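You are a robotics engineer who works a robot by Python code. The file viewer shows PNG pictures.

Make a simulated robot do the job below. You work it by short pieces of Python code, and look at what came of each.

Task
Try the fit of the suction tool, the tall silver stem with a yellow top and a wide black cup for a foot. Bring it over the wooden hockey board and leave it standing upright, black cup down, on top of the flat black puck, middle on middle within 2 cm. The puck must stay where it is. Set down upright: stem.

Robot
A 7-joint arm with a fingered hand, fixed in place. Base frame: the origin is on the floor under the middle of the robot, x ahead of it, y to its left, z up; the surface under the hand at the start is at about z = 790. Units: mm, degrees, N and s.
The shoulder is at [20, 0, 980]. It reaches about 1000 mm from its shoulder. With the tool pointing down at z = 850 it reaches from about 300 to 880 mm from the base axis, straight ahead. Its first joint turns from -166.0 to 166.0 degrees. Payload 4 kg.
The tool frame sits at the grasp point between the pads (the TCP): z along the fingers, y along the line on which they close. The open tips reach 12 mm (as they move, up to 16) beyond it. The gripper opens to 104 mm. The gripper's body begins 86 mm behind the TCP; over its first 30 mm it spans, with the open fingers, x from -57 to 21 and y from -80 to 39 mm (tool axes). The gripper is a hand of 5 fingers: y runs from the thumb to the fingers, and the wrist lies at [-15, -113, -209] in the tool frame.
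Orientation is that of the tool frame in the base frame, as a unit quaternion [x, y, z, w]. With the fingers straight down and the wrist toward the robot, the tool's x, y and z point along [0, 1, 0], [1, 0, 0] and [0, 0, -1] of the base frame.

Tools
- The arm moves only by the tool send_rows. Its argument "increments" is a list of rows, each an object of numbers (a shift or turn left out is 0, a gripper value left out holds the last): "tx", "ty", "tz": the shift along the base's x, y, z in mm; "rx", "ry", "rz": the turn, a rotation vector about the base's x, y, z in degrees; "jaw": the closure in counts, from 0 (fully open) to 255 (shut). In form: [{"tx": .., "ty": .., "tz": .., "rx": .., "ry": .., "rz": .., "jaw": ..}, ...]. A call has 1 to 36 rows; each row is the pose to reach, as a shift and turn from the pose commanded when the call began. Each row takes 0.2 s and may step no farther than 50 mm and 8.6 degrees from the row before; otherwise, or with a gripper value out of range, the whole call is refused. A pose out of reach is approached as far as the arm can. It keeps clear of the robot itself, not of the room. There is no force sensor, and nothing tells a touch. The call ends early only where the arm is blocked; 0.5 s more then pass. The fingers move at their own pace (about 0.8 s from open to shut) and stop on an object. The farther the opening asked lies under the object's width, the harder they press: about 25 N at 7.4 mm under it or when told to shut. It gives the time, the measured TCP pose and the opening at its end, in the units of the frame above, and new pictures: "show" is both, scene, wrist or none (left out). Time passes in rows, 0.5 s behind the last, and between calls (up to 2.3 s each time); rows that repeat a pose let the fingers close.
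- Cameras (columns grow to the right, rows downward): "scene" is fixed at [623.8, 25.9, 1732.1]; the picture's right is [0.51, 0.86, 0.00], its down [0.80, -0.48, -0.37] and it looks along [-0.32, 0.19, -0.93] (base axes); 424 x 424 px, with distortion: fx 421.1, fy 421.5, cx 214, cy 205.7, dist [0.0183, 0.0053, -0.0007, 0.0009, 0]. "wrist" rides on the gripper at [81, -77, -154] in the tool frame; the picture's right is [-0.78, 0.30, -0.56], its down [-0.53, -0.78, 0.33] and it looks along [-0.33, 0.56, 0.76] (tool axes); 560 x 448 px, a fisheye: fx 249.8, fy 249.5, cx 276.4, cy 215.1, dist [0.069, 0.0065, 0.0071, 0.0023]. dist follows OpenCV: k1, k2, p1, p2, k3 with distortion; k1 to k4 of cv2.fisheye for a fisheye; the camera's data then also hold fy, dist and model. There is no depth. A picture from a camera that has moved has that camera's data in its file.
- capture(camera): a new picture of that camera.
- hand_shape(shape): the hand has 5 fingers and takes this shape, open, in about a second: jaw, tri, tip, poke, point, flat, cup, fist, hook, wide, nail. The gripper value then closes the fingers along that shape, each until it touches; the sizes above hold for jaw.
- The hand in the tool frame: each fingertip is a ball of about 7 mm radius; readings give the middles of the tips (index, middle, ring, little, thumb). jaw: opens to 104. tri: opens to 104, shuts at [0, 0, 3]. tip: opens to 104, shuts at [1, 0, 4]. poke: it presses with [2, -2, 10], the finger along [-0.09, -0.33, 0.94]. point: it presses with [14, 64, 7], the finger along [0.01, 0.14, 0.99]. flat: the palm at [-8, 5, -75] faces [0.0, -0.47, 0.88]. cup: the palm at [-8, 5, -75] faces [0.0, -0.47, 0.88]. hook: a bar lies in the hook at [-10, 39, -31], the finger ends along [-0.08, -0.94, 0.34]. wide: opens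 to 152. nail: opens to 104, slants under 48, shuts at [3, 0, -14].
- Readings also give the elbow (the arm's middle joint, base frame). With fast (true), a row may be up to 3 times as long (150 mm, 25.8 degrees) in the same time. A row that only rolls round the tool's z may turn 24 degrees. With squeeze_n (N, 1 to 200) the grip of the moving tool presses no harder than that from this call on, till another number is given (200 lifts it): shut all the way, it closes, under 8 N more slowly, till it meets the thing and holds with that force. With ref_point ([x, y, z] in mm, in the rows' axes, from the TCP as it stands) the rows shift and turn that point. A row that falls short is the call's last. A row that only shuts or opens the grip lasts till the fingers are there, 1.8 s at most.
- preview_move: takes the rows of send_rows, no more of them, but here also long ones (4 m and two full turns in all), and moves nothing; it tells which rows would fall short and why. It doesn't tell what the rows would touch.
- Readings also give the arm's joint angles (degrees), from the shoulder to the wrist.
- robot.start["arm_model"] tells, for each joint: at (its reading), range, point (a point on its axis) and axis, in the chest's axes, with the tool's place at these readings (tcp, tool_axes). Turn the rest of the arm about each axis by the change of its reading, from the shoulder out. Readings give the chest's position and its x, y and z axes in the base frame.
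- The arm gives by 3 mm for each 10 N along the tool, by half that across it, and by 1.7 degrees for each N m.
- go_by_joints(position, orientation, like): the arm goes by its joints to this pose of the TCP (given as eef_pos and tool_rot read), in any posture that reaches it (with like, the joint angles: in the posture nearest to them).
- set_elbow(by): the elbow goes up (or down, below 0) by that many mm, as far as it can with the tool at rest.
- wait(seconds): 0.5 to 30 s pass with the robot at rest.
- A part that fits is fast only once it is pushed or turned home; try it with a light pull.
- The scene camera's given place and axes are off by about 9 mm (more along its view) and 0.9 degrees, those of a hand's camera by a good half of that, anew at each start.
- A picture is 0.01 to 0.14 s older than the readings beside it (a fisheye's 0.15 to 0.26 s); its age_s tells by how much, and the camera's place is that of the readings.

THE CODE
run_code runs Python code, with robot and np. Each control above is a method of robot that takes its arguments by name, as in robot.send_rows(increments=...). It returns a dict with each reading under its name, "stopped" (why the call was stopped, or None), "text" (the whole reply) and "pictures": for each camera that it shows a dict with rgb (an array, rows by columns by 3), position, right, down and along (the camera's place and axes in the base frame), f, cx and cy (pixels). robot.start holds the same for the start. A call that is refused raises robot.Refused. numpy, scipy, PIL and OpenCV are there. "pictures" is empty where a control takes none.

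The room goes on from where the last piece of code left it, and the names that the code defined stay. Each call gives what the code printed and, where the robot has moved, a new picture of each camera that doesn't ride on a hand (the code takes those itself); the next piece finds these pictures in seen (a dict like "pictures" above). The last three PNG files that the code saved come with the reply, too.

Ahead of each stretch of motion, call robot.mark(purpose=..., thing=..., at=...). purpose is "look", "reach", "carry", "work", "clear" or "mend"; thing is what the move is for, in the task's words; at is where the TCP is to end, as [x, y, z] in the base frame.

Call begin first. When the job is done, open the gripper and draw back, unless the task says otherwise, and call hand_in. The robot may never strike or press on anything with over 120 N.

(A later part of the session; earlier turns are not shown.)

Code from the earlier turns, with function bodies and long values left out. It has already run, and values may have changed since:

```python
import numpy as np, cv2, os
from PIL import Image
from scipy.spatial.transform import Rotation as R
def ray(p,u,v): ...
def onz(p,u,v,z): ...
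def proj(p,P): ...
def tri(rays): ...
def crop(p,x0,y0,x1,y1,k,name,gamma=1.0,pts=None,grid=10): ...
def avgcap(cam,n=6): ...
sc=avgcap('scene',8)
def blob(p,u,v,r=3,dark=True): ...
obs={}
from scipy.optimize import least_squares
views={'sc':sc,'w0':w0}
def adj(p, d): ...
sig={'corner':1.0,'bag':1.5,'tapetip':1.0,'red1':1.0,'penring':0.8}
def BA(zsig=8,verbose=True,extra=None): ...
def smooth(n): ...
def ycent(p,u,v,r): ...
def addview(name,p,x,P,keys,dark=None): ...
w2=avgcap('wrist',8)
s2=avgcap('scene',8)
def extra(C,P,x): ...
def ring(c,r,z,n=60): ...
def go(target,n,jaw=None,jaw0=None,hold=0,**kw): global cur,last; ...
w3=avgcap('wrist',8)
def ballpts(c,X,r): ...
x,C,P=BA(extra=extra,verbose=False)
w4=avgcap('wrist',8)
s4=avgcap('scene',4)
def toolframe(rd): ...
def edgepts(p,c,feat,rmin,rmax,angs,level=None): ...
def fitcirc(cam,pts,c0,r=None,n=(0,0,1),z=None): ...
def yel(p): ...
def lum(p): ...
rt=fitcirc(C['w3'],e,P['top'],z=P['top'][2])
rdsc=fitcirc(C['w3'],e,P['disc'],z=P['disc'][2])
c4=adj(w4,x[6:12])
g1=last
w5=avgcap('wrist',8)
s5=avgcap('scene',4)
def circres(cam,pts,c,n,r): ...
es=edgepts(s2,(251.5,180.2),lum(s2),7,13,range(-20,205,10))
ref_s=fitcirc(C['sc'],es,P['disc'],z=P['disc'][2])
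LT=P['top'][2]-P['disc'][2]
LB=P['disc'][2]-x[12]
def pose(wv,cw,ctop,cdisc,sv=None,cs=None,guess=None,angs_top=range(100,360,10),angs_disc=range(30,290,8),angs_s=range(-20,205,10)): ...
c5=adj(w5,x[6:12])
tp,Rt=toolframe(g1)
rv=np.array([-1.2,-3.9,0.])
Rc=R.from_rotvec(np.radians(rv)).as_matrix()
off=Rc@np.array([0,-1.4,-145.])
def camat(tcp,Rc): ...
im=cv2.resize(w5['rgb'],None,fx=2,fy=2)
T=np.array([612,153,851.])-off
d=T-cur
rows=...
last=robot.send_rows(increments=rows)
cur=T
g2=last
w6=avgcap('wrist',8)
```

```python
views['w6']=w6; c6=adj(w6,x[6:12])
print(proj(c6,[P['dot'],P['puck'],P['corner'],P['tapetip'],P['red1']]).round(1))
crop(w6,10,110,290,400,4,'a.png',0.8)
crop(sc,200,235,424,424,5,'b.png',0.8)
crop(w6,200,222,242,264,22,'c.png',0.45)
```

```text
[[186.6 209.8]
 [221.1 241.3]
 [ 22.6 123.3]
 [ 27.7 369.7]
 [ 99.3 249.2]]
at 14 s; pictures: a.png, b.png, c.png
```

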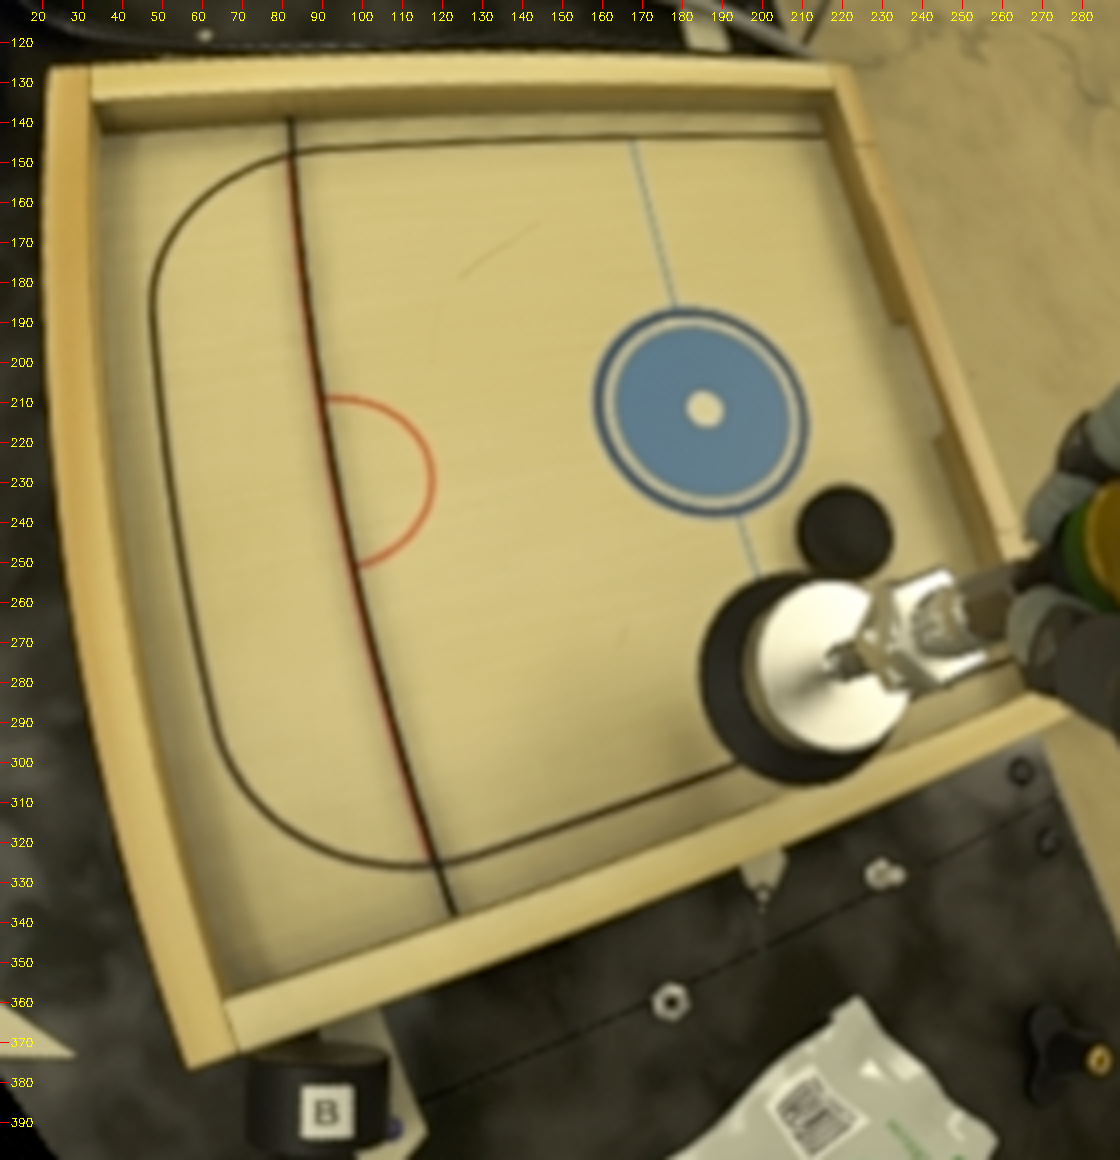

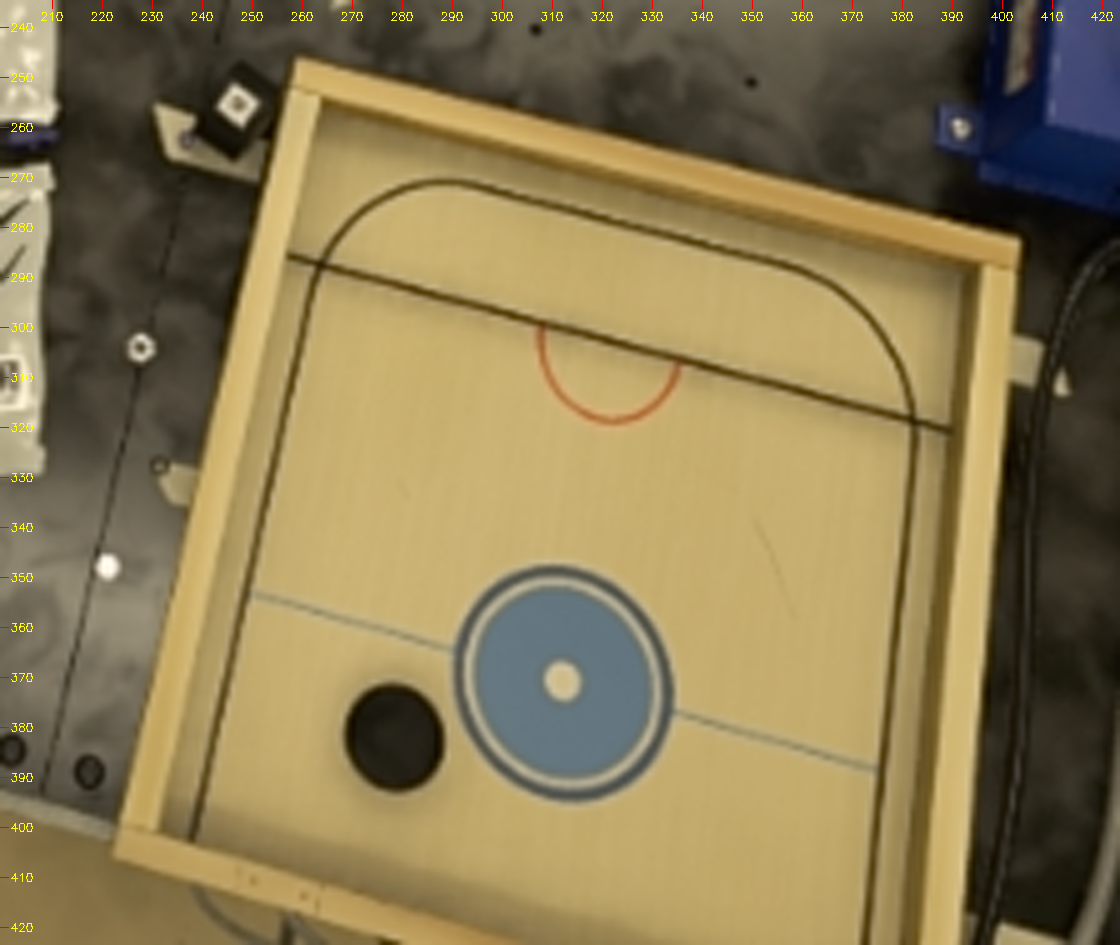

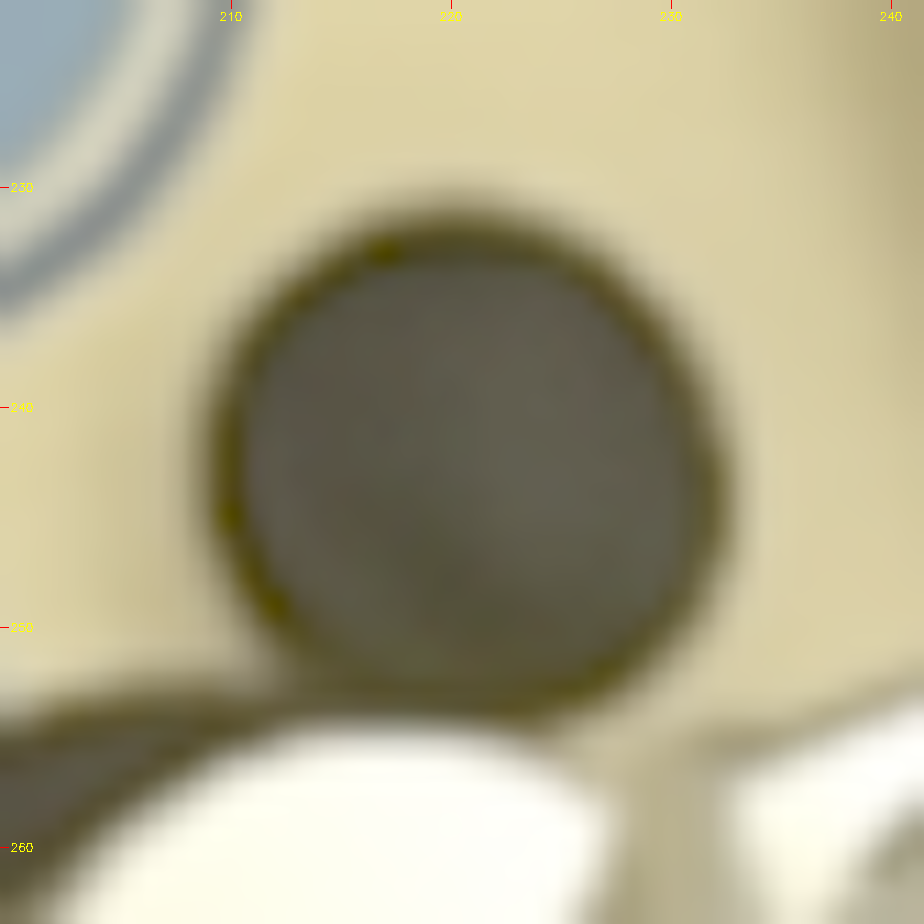

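```python
def centroid(p,c,feat,rmin,rmax,angs=range(0,360,10)):
    e=edgepts(p,c,feat,rmin,rmax,angs); (u,v),_,_=cv2.fitEllipse(e.astype(np.float32)); return (u,v),e
obs['dot']['w6']=centroid(w6,(185.8,211.7),w6['rgb'][...,0].astype(float),2,7)[0]
obs['dot']['sc']=centroid(sc,(312,370.7),sc['rgb'][...,0].astype(float),2,6)[0]
obs['corner']['w6']=(21.7,126.3); obs['tapetip']['w6']=(29,373.3)
obs['corner2']={'sc':(258.8,245.8),'w6':(56.5,377.3),'w2':(258.5,179.3)}; sig['corner2']=1.0; obs['corner2'].pop('w2')
obs['nut']={'sc':(227.6,304.0),'w6':(177.3,360.0)}
obs['bl']={'sc':(375.0,388.5),'w6':(167.4,143.8)}; sig['bl']=0.6
obs['bolt']={'sc':(217.4,389.0),'w6':(264.7,302.3)}; sig['bolt']=0.6
obs.pop('red1')
(u,v),ep6=centroid(w6,(220.8,243),-lum(w6),8,16,range(130,420,8)); obs['puck']['w6']=(u,v); print(u,v)
(u,v),eps=centroid(sc,(278.4,382),-lum(sc),6,14); obs['puck']['sc']=(u,v); print(u,v)
(u,v),ep2=centroid(w2,(322.5,138.7),-lum(w2),3,9); obs['puck']['w2']=(u,v); print(u,v)
x,C,P=BA(extra=extra,verbose=False)
print(x[:13].round(2),x[13:37].reshape(-1,6).round(2))
for k in ('top','disc','cup','puck','dot','bl','corner','corner2','nut','bolt','tapetip'): print(k,P[k].round(1),{v:np.round(proj(C[v],P[k])[0]-obs[k][v],1).tolist() for v in obs[k]})
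# puck as a cylinder standing on the board
def sil(cam,pts,cx,cy,r,z0,h):
    out=[]
    for q in pts:
        a=onz(cam,*q,z0)[:2];b=onz(cam,*q,z0+h)[:2];c=np.array([cx,cy]);t=np.clip((c-a)@(b-a)/((b-a)@(b-a)+1e-9),0,1)
        out.append(np.linalg.norm(a+t*(b-a)-c)-r)
    return np.array(out)
z0=P['dot'][2]
o=least_squares(lambda v:np.concatenate([sil(C['w6'],ep6,*v[:3],z0,v[3]),sil(C['sc'],eps,*v[:3],z0,v[3])/1.3,sil(C['w2'],ep2,*v[:3],z0,v[3])/2.5]),[694,146,20,8]); print('puck',o.x,np.std(o.fun),z0)
for nm,cam,e in(('w6',C['w6'],ep6),('w2',C['w2'],ep2)):
    o2=least_squares(lambda v:sil(cam,e,*v[:3],z0,v[3]),[694,146,20,8]); print(nm,o2.x,np.std(o2.fun))
```

```text
220.52444458007812 243.81509399414062
278.44091796875 382.10943603515625
322.47088623046875 138.95611572265625
[ 2.5500e+00 -1.0900e+00  1.1650e+01  7.0000e-01  2.0000e-02 -6.2000e-01
  1.6500e+00  3.0000e-02 -4.6000e-01 -4.4000e-01  9.0000e-02  4.3000e-01
  7.8619e+02] [[-0.19 -0.25 -0.13  0.04 -0.02  0.03]
 [ 0.07 -0.28  0.01  0.02  0.02  0.05]
 [ 0.15  1.    0.17 -0.12 -0.01 -0.08]
 [ 0.06 -0.3  -0.06  0.02  0.01  0.03]]
top [285.8 335.1 946. ] {'sc': [-0.1, 0.1], 'w2': [-0.1, -0.1], 'w3': [0.0, -0.1]}
disc [286.1 335.3 813.3] {'sc': [-0.1, -0.1], 'w2': [0.0, 0.1], 'w3': [0.0, 0.1]}
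cup [286.2 335.4 789.1] {'sc': [-0.0, -0.3], 'w2': [0.1, 0.4], 'w3': [0.1, 0.1]}
puck [690.3 145.5 794.4] {'sc': [-0.2, -0.1], 'w2': [-0.0, 0.2], 'w6': [0.0, -0.3]}
dot [708.  218.  790.1] {'sc': [0.1, 0.0], 'w0': [0.1, 0.0], 'w2': [0.0, -0.0], 'w3': [-0.0, 0.1], 'w6': [0.0, 0.0]}
bl [798.2 308.3 792.4] {'sc': [0.3, -0.2], 'w6': [0.2, 0.3]}
corner [659.5 487.6 814.5] {'sc': [-0.4, 0.2], 'w0': [-0.2, 0.1], 'w6': [-0.1, -0.3]}
corner2 [432.8 262.  813.8] {'sc': [-0.0, -0.0], 'w6': [0.0, -0.0]}
nut [505.6 137.3 793.8] {'sc': [0.1, 0.1], 'w6': [-0.0, 0.1]}
bolt [639.6  32.4 786.7] {'sc': [0.1, 0.0], 'w6': [0.0, 0.1]}
tapetip [416.2 294.3 786.2] {'sc': [-0.3, 0.1], 'w0': [0.7, 0.4], 'w6': [-0.4, -0.3]}
puck [690.6931085  145.42036958  19.84076097   8.58285044] 0.6720878547793285 790.0995214235032
w6 [690.1816719  145.55452897  19.64719741  10.10220788] 0.9579486023747504
w2 [692.41639466 145.03169723  19.24930158   7.59927281] 0.5065792958102696
at 14 s; pictures: none, as the robot has not moved
```

```python
def refs():
    global rt,rdsc,LT,LB,ref_s
    e=edgepts(w3,(259.3,266.7),yel(w3),10,19,range(0,360,10)); rt=fitcirc(C['w3'],e,P['top'],z=P['top'][2])
    e=edgepts(w3,(208,282.2),lum(w3),14,23,range(55,280,8)); rdsc=fitcirc(C['w3'],e,P['disc'],z=P['disc'][2])
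    ref_s=fitcirc(C['sc'],es,P['disc'],z=P['disc'][2])
    LT=P['top'][2]-P['disc'][2]; LB=P['disc'][2]-x[12]; print(rt,rdsc,LT,LB)
refs()
def yel(p):
    a=p['rgb'].astype(float); return a[...,0]-a[...,2]*0.7
cd,nd=pose(w6,C['w6'],(295,246),(219,276),guess=(612,153,878))
c5=adj(w5,x[6:12]); c4=adj(w4,x[6:12])
pose(w5,c5,(294,245),(219,277.5),s5,(258.3,182),guess=(328,320,890))
pose(w4,c4,(294,244),(221,277.5),s4,(252,180.3),guess=(288,335,815))
def ring3(c,n,r,m=60):
    a=np.cross(n,[0,1,0]);a/=np.linalg.norm(a);b=np.cross(n,a);t=np.linspace(0,2*np.pi,m,endpoint=False)
    return c+r*(np.outer(np.cos(t),a)+np.outer(np.sin(t),b))
pp=np.concatenate([proj(C['w6'],ring3(cd+h*nd,nd,r)) for h,r in[(0,rdsc[0][2]),(LT,rt[0][2]),(-LB+2,33.5)]])
crop(w6,170,215,320,320,7,'a.png',0.6,pts=pp)
print(C['w6']['position'],w6['position'])
```

```text
(array([285.90336725, 334.87343632,  13.50751286]), np.float64(0.18340131576781243)) (array([286.21860967, 335.11490922,  24.42857466]), np.float64(0.16802794526867199)) 132.71002438580945 27.069364570773132
disc [609.7 154.8 880.7] top [ 607.9  152.1 1013.4] bottom [610.1 155.3 853.6] lean x,y deg [-0.77 -1.14] rms 1.12
disc [326.7 319.2 892.7] top [ 335.8  315.8 1025. ] bottom [324.8 319.9 865.7] lean x,y deg [ 3.93 -1.47] rms 0.9
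disc [288.1 334.9 815.8] top [297.6 334.3 948.2] bottom [286.2 335.  788.8] lean x,y deg [ 4.11 -0.23] rms 0.86
[ 512.0421171   239.92577832 1145.07634638] [ 511.7  240.9 1143.6]
at 14 s; pictures: a.png
```

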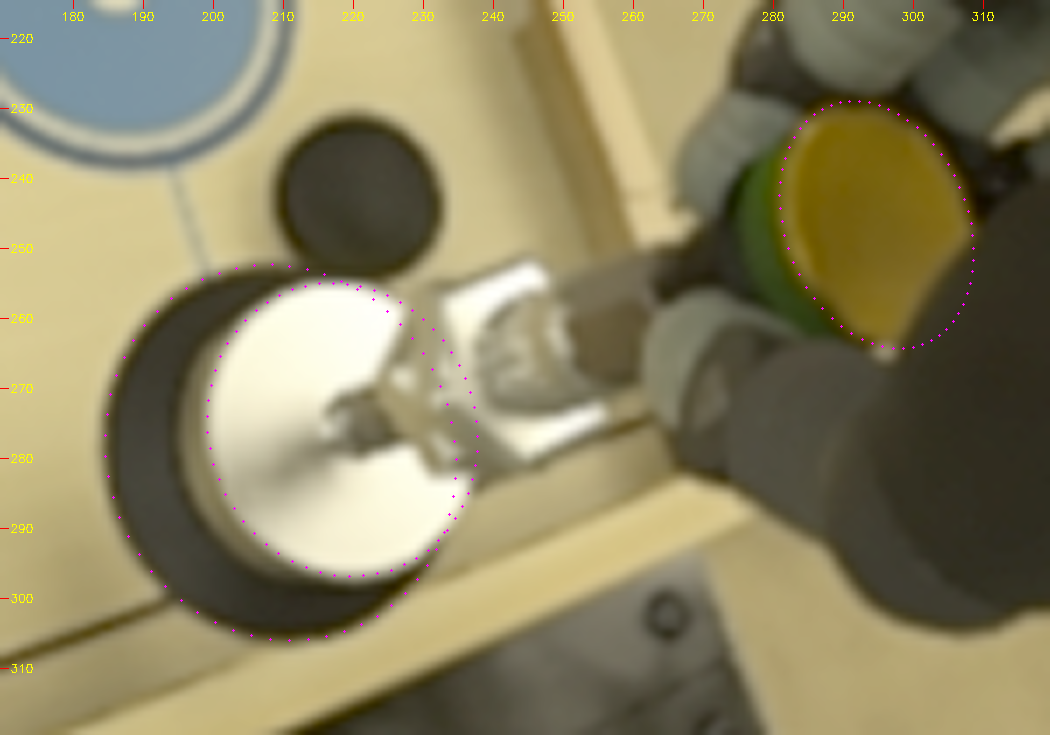

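```python
tp,Rt=toolframe(g2)
bot=cd-LB*nd
rv2=np.array([-0.9,0.6,0]); R2=R.from_rotvec(np.radians(rv2)).as_matrix()
puck=np.array([690.5,145.5,798.5])
Tm=puck+[0,0,8]-R2@(bot-tp)   # wanted measured TCP
d=Tm-tp; print(Tm,d)
robot.mark(purpose='carry',thing='suction tool (stem)',at=[float(Tm[0]),float(Tm[1]),float(Tm[2]-8)])
n=9; t=np.arange(1,n+1)/n
sm=lambda t:(lambda u:3*u**2-2*u**3)(np.clip(t,0,1))
ah=sm(t/0.8); av=sm((t-0.15)/0.85)
rows=[dict(tx=float(d[0]*a),ty=float(d[1]*a),tz=float(d[2]*b),rx=float(rv2[0]*a),ry=float(rv2[1]*a)) for a,b in zip(ah,av)]
rows+=[rows[-1]]*2
last=robot.send_rows(increments=rows); cur=cur+d; print(last['stopped'],last['text'])
g3=last
w7=avgcap('wrist',8); s7=avgcap('scene',4)
Image.fromarray(w7['rgb']).resize((1120,896),Image.LANCZOS).save('a.png')
crop(w7,130,200,320,330,6,'b.png',0.5)
```

```text
[683.00816825 149.92084043 949.11645882] [ 81.90816825  -7.57915957 -47.08354118]
None time: 16.0
eef_pos: [683.6, 150.3, 947.5]
tool_rot: [0.705, 0.709, 0.007, 0.032]
grip_width: 15.7
shape: jaw
fingertips: [[4.8, 14.6, 3.3], [-11.2, 15.2, 3.0], [-27.0, 12.1, -0.2], [-43.8, 13.9, -12.3], [0.2, -8.3, 0.9]]
joint angles: [-25.6, 33.8, -16.3, 79.9, -4.6, 28.7, 17.5]
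elbow: [211.1, 88.8, 1293.5]
joints allow a turn about the tool's z of: [110.0, -120.0]
chest position: [0.7, 0.3, 981.1]
chest axes: [[1.0, 0.0, 0.0], [0.0, 1.0, 0.0], [0.0, 0.0, 1.0]]
at 16 s; pictures: scene, a.png, b.png
```

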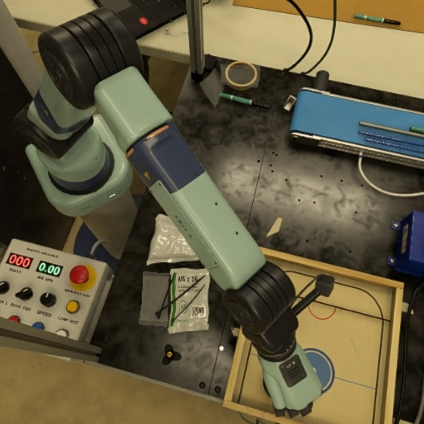

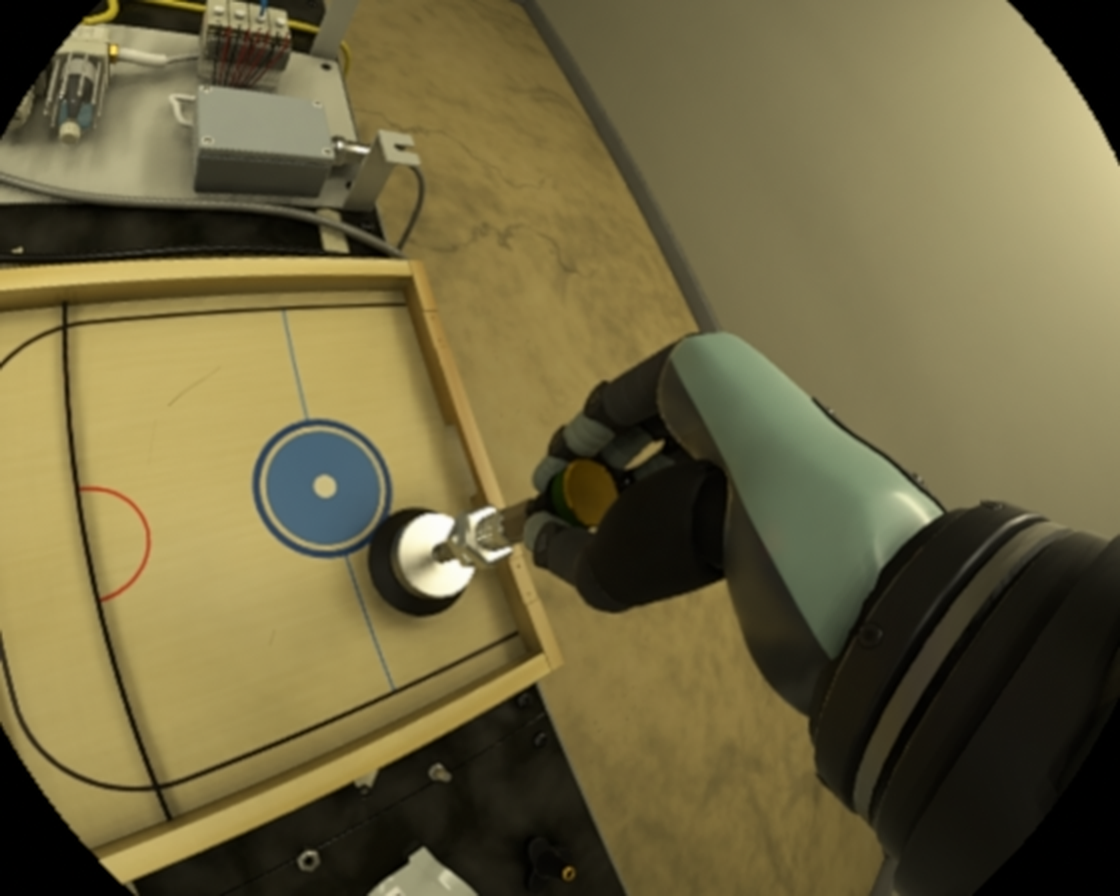

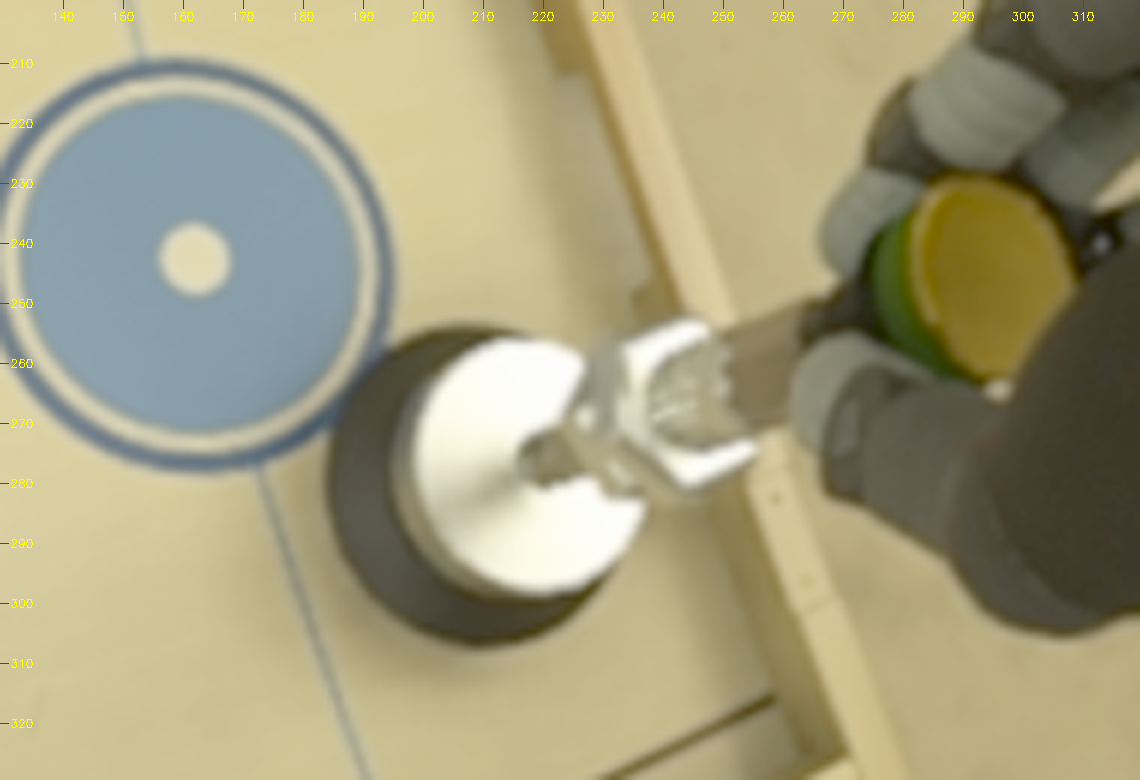

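```python
views['w7']=w7
obs['dot']['w7']=centroid(w7,(162,242.6),w7['rgb'][...,0].astype(float),3,9)[0]
obs['bl']['w7']=(142.2,155.3); obs['nut']['w7']=blob(w7,154,430,3)
obs['bl2']={'sc':(249.3,353.0),'w7':(196.5,344.8)}; sig['bl2']=0.6
x,C,P=BA(extra=extra,verbose=False)
print(x[:13].round(2),x[13:43].reshape(-1,6).round(2))
for k in ('puck','dot','bl','bl2','nut'): print(k,P[k].round(1),{v:np.round(proj(C[v],P[k])[0]-obs[k][v],1).tolist() for v in obs[k]})
refs()
cd,nd=pose(w7,C['w7'],(295,246),(219,277),guess=(690,146,832))
pp=np.concatenate([proj(C['w7'],ring3(cd+h*nd,nd,r)) for h,r in[(0,rdsc[0][2]),(LT,rt[0][2]),(-LB+2,33.5)]]+[proj(C['w7'],ring(P['puck'],20,798.5))])
crop(w7,170,215,320,320,7,'a.png',0.6,pts=pp)
crop(s7,240,340,340,424,10,'b.png',0.6)
```

```text
[ 2.1800e+00 -7.9000e-01  1.2820e+01  7.6000e-01  4.0000e-02 -5.9000e-01
  1.7200e+00 -2.0000e-02 -6.6000e-01 -5.1000e-01  3.0000e-02  4.3000e-01
  7.8612e+02] [[-0.17 -0.26 -0.12  0.04 -0.01  0.03]
 [ 0.05 -0.25  0.01  0.02  0.02  0.04]
 [ 0.1   1.07  0.21 -0.13 -0.01 -0.08]
 [-0.22 -0.09  0.07 -0.03 -0.01  0.04]
 [ 0.33 -0.26 -0.18  0.04  0.01 -0.01]]
puck [689.2 145.7 793.9] {'sc': [-0.1, -0.1], 'w2': [-0.0, 0.2], 'w6': [0.1, -0.3]}
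dot [706.9 218.3 789.6] {'sc': [0.2, -0.1], 'w0': [0.1, 0.0], 'w2': [-0.0, -0.1], 'w3': [-0.1, 0.1], 'w6': [-0.1, 0.1], 'w7': [0.2, 0.0]}
bl [797.2 307.6 791. ] {'sc': [-0.0, 0.0], 'w6': [0.4, 0.8], 'w7': [-0.4, -0.6]}
bl2 [613.1 125.1 788.3] {'sc': [0.1, 0.1], 'w7': [-0.0, 0.1]}
nut [504.6 137.6 792.7] {'sc': [0.1, 0.1], 'w6': [-0.1, 0.0], 'w7': [0.1, 0.1]}
(array([285.44001344, 335.00189095,  13.49333761]), np.float64(0.18505740053254374)) (array([285.59770833, 335.24945742,  24.43044715]), np.float64(0.1662742944991175)) 132.84789772792192 27.059411968493237
disc [690.4 146.3 832.5] top [691.8 145.9 965.4] bottom [690.1 146.4 805.5] lean x,y deg [ 0.62 -0.16] rms 1.15
at 16 s; pictures: a.png, b.png
```

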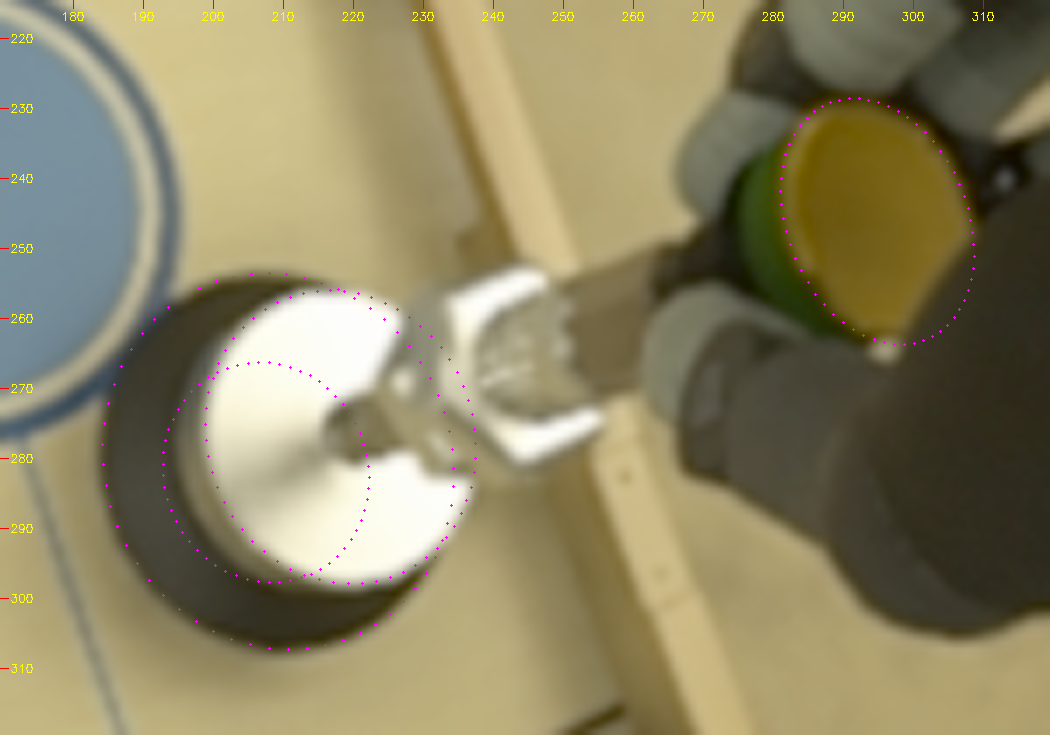

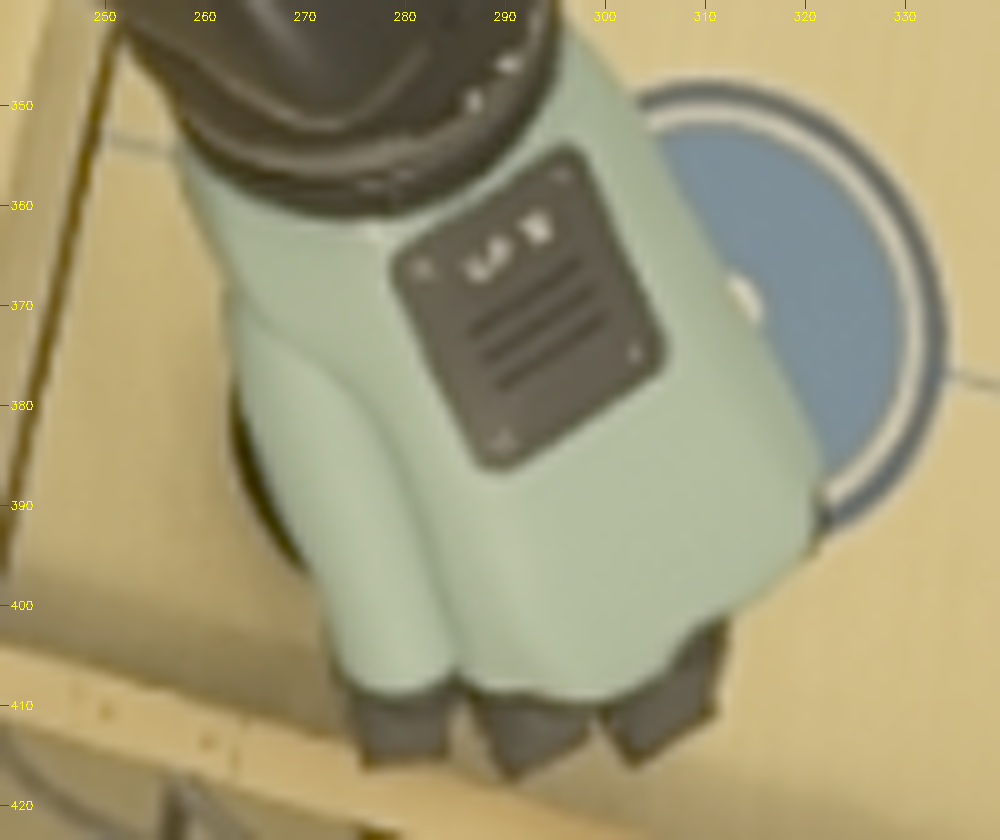

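```python
robot.mark(purpose='carry',thing='suction tool (stem)',at=[683,149.8,939.5])
d=np.array([-0.5,-0.5,-8.0])
rows=[dict(tx=float(d[0]*a),ty=float(d[1]*a),tz=float(d[2]*a)) for a in (0.25,0.55,0.8,0.93,1,1,1)]
last=robot.send_rows(increments=rows); cur=cur+d; print(cur,last['stopped'],last['text'])
g4=last
w8=avgcap('wrist',8)
def locate(wv,guess_cam=None):
    # camera from the readings, then shifted so that the board's dot falls right
    cam=adj(wv,x[6:12]); uv=proj(cam,P['dot'])[0]
    m=centroid(wv,uv,wv['rgb'][...,0].astype(float),3,9)[0]; m=centroid(wv,m,wv['rgb'][...,0].astype(float),3,9)[0]
    sh=P['dot']-onz(cam,*m,P['dot'][2]); cam['position']=cam['position']+sh
    e=edgepts(wv,m,-wv['rgb'][...,0].astype(float),31,39,range(60,340,10))
    print('dot',np.round(m,2),'shift',sh.round(1),'ring',fitcirc(cam,e,P['dot'],z=P['dot'][2])); return cam
c7=locate(w7); pose(w7,c7,(295,246),(219,277),guess=(690,146,832))
c8=locate(w8); cd,nd=pose(w8,c8,(295,246),(219,277),guess=(690,146,825))
crop(w8,170,215,320,320,7,'a.png',0.6)
dd=w8['rgb'].astype(int)-w7['rgb'].astype(int)
crop({'rgb':np.clip(128+dd,0,255).astype(np.uint8)},170,215,320,320,7,'b.png')
```

```text
[683.54766982 149.35483995 940.51960615] None time: 17.5
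eef_pos: [683.5, 149.0, 943.7]
tool_rot: [0.706, 0.708, 0.008, 0.033]
grip_width: 16.3
shape: jaw
fingertips: [[5.1, 14.4, 2.5], [-10.1, 14.9, 2.2], [-27.0, 12.1, -0.2], [-43.8, 13.9, -12.3], [0.2, -8.3, 0.9]]
joint angles: [-25.7, 34.0, -16.3, 80.5, -4.6, 27.7, 17.7]
elbow: [210.2, 88.1, 1293.6]
joints allow a turn about the tool's z of: [110.0, -130.0]
chest position: [0.5, 0.3, 981.1]
chest axes: [[1.0, 0.0, 0.0002], [0.0, 1.0, 0.0], [-0.0002, 0.0, 1.0]]
dot [162.05 242.76] shift [ 0.7 -0.2  0. ] ring (array([707.00084577, 218.34998963,  44.65079877]), np.float64(0.10775216121991735))
disc [690.7 146.1 832.1] top [692.2 145.7 964.9] bottom [690.4 146.2 805. ] lean x,y deg [ 0.65 -0.17] rms 1.15
dot [162.5  241.52] shift [ 0.8 -0.5  0. ] ring (array([706.91763235, 218.40894727,  44.75231785]), np.float64(0.10590879515090454))
disc [690.5 145.7 827.6] top [691.4 144.8 960.5] bottom [690.3 145.8 800.6] lean x,y deg [ 0.39 -0.39] rms 1.15
at 18 s; pictures: scene, a.png, b.png
```

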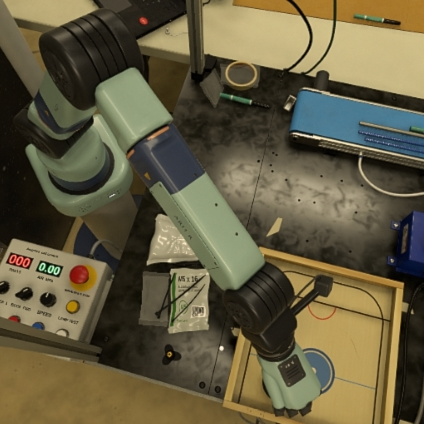

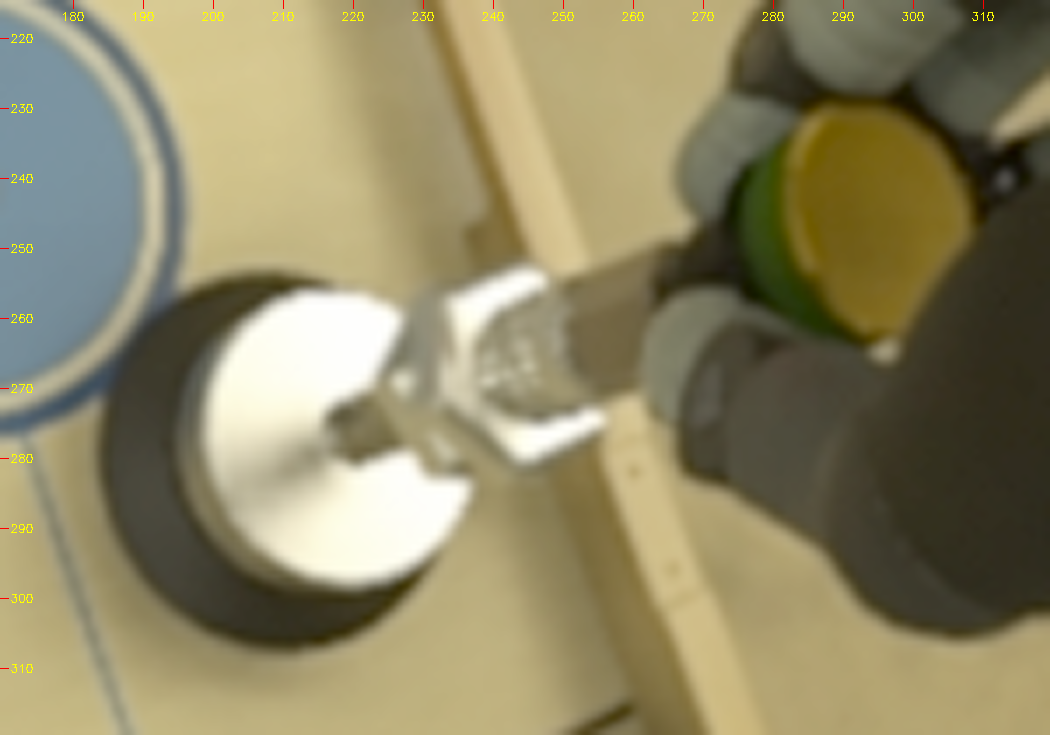

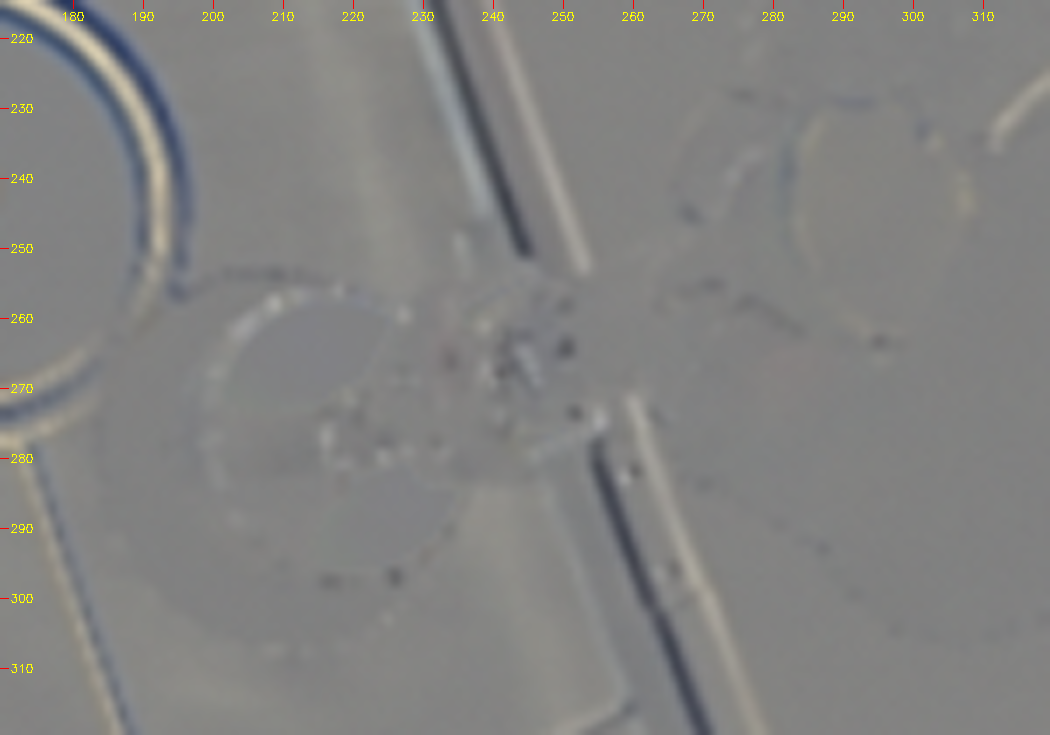

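```python
robot.mark(purpose='clear',thing='suction tool (stem)',at=[590,150,1040])
rows=[dict(tz=1.8),dict(tz=2.8),dict(tz=3,jaw=222),dict(tz=3,jaw=208),dict(tz=3,jaw=190),dict(tz=3,jaw=155),dict(tz=3,jaw=105),dict(tz=3,jaw=55),dict(tz=4,jaw=10),
      dict(tz=9,tx=1,jaw=0),dict(tz=22,tx=2),dict(tz=42,tx=2),dict(tz=63,tx=-3),dict(tz=80,tx=-17),dict(tz=91,tx=-40),dict(tz=97,tx=-66),dict(tz=99.5,tx=-86),dict(tz=100,tx=-94),dict(tz=100,tx=-94)]
last=robot.send_rows(increments=rows); cur=cur+np.array([-94,0,100.]); print(last['stopped'],last['text'])
g5=last
w9=avgcap('wrist',8); s9=avgcap('scene',6)
Image.fromarray(w9['rgb']).resize((1120,896),Image.LANCZOS).save('a.png')
crop(s9,240,340,340,424,10,'b.png',0.6)
```

```text
None time: 23.4
eef_pos: [588.5, 149.2, 1038.6]
tool_rot: [0.705, 0.708, 0.006, 0.033]
grip_width: 98.3
shape: jaw
fingertips: [[6.1, 56.6, 4.1], [-10.8, 59.3, 4.4], [-27.0, 59.5, 0.3], [-41.9, 53.6, -17.1], [-0.6, -60.1, 0.6]]
joint angles: [-33.1, 15.9, -19.0, 90.7, -11.8, 36.3, 22.7]
elbow: [106.9, 58.1, 1343.3]
joints allow a turn about the tool's z of: [120.0, -140.0]
chest position: [0.7, 0.3, 981.1]
chest axes: [[1.0, 0.0, 0.0], [0.0, 1.0, 0.0], [0.0, 0.0, 1.0]]
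at 23 s; pictures: scene, a.png, b.png
```

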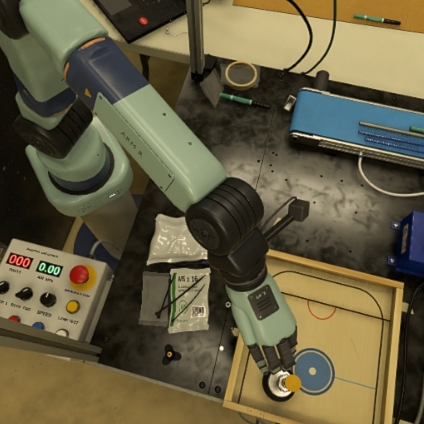

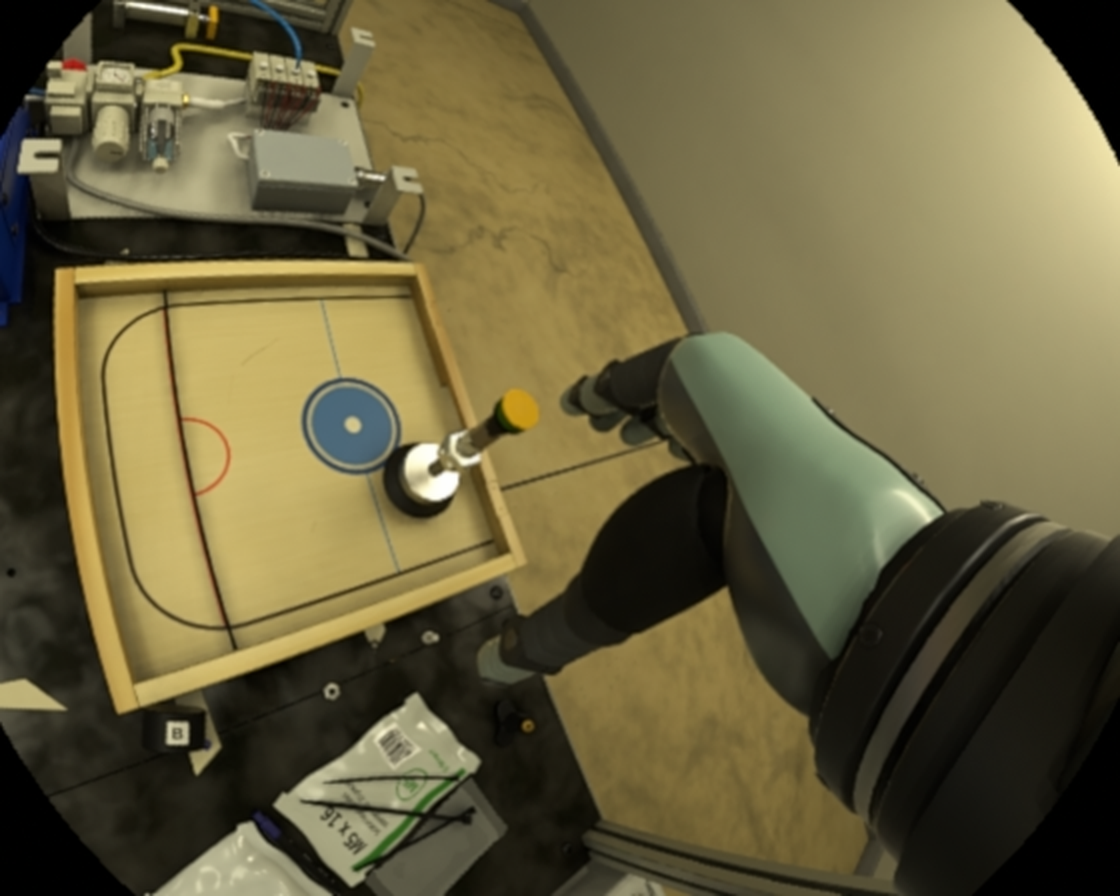

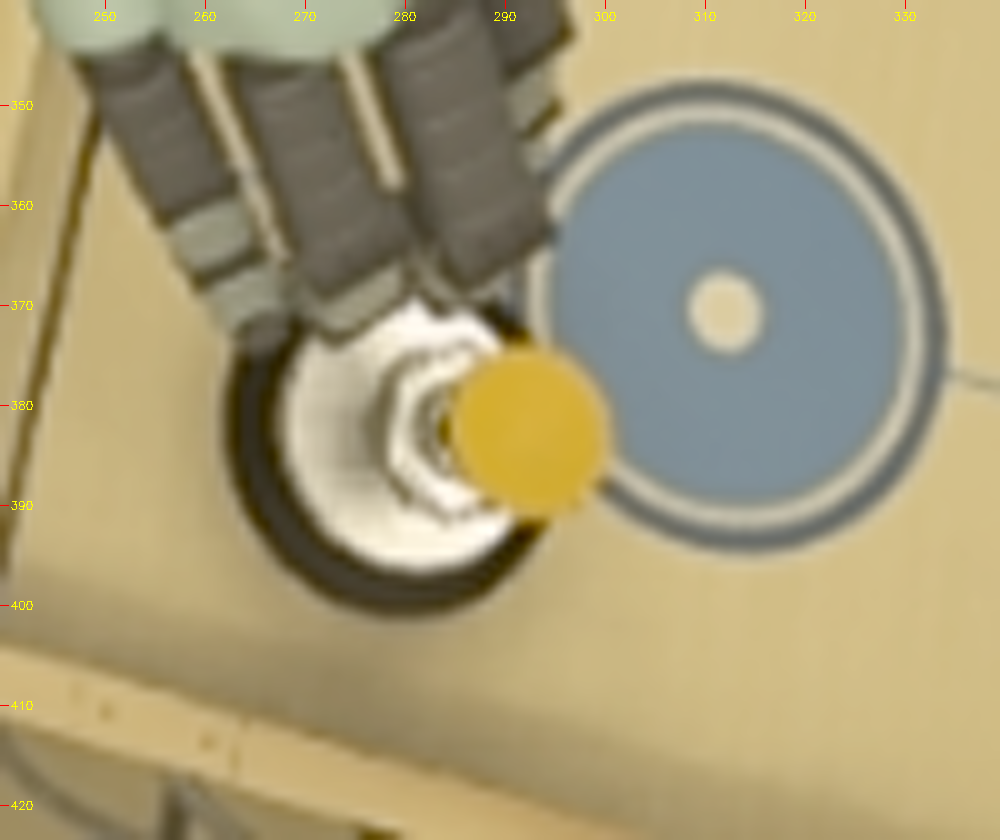

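```python
c9=adj(w9,x[6:12]); uv=proj(c9,P['dot'])[0]; m=centroid(w9,uv,w9['rgb'][...,0].astype(float),2,7)[0]
c9['position']=c9['position']+P['dot']-onz(c9,*m,P['dot'][2])
def yl(p): a=p['rgb'].astype(float); return a[...,0]-2*a[...,2]
tw=centroid(w9,(259,204.5),yl(w9),6,14)[0]; ts=centroid(s9,(292.5,382.7),yl(s9),5,11)[0]
top,e=tri([ray(c9,*tw),ray(C['sc'],*ts)]); print('top',top.round(1),np.round(e,1),'expected z',798.2+LT+LB)
ec=edgepts(s9,(279.8,382),-lum(s9),14,23,range(60,200,8)); cb=fitcirc(C['sc'],ec,(690,146,800),z=801); print('cup',cb,'puck',P['puck'].round(1))
ec=edgepts(w9,(210,239.5),-lum(w9),14,23,range(40,200,8)); print('cup wrist',fitcirc(c9,ec,(690,146,800),z=801))
dd=np.abs(s9['rgb'].astype(int)-sc['rgb'].astype(int)).max(2)
Image.fromarray(np.clip(dd*3,0,255).astype(np.uint8)).resize((848,848)).save('a.png')
crop(w9,180,185,280,270,10,'b.png',0.6)
```

```text
top [689.8 144.6 958.1] [0.7 0.7] expected z 958.1073096964152
cup (array([690.00280292, 145.18623936,  34.36654423]), np.float64(0.19007434434094084)) puck [689.2 145.7 793.9]
cup wrist (array([690.41235928, 145.29798825,  33.77964416]), np.float64(0.2544512328775016))
at 23 s; pictures: a.png, b.png
```

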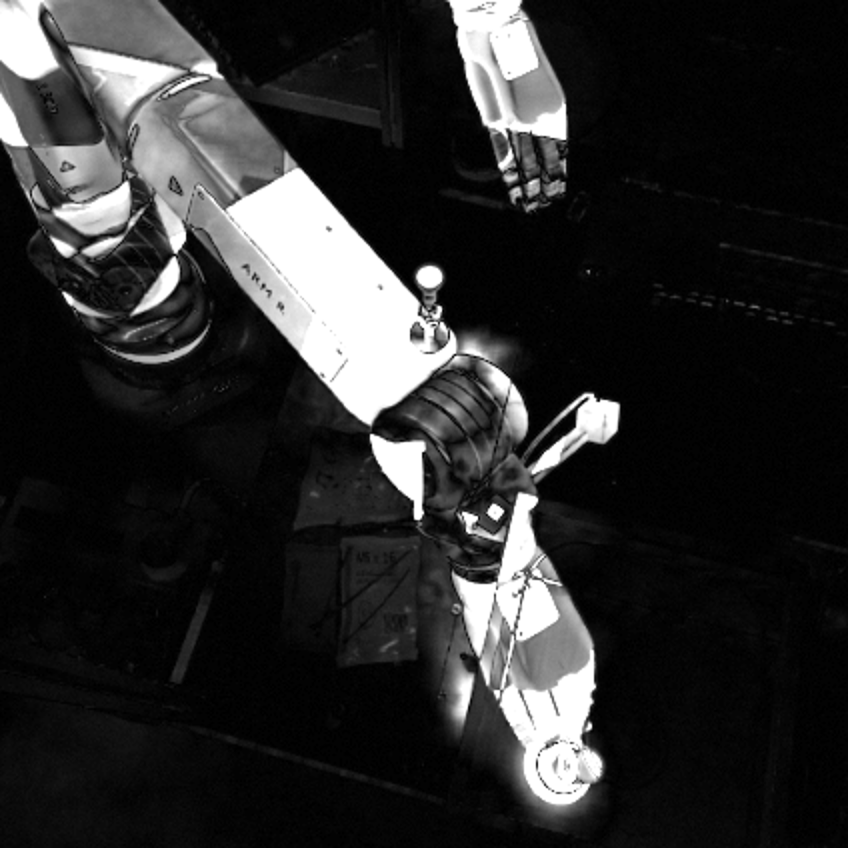

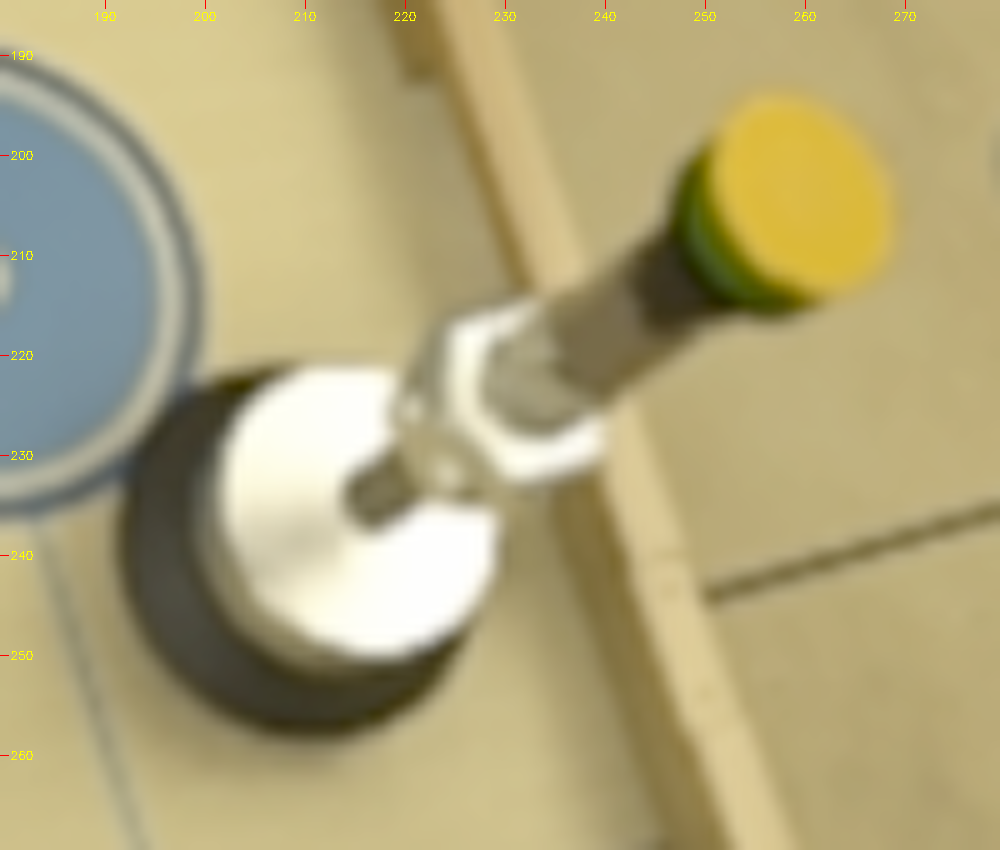

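Request:
hand_in()

```text
Handed in.
```

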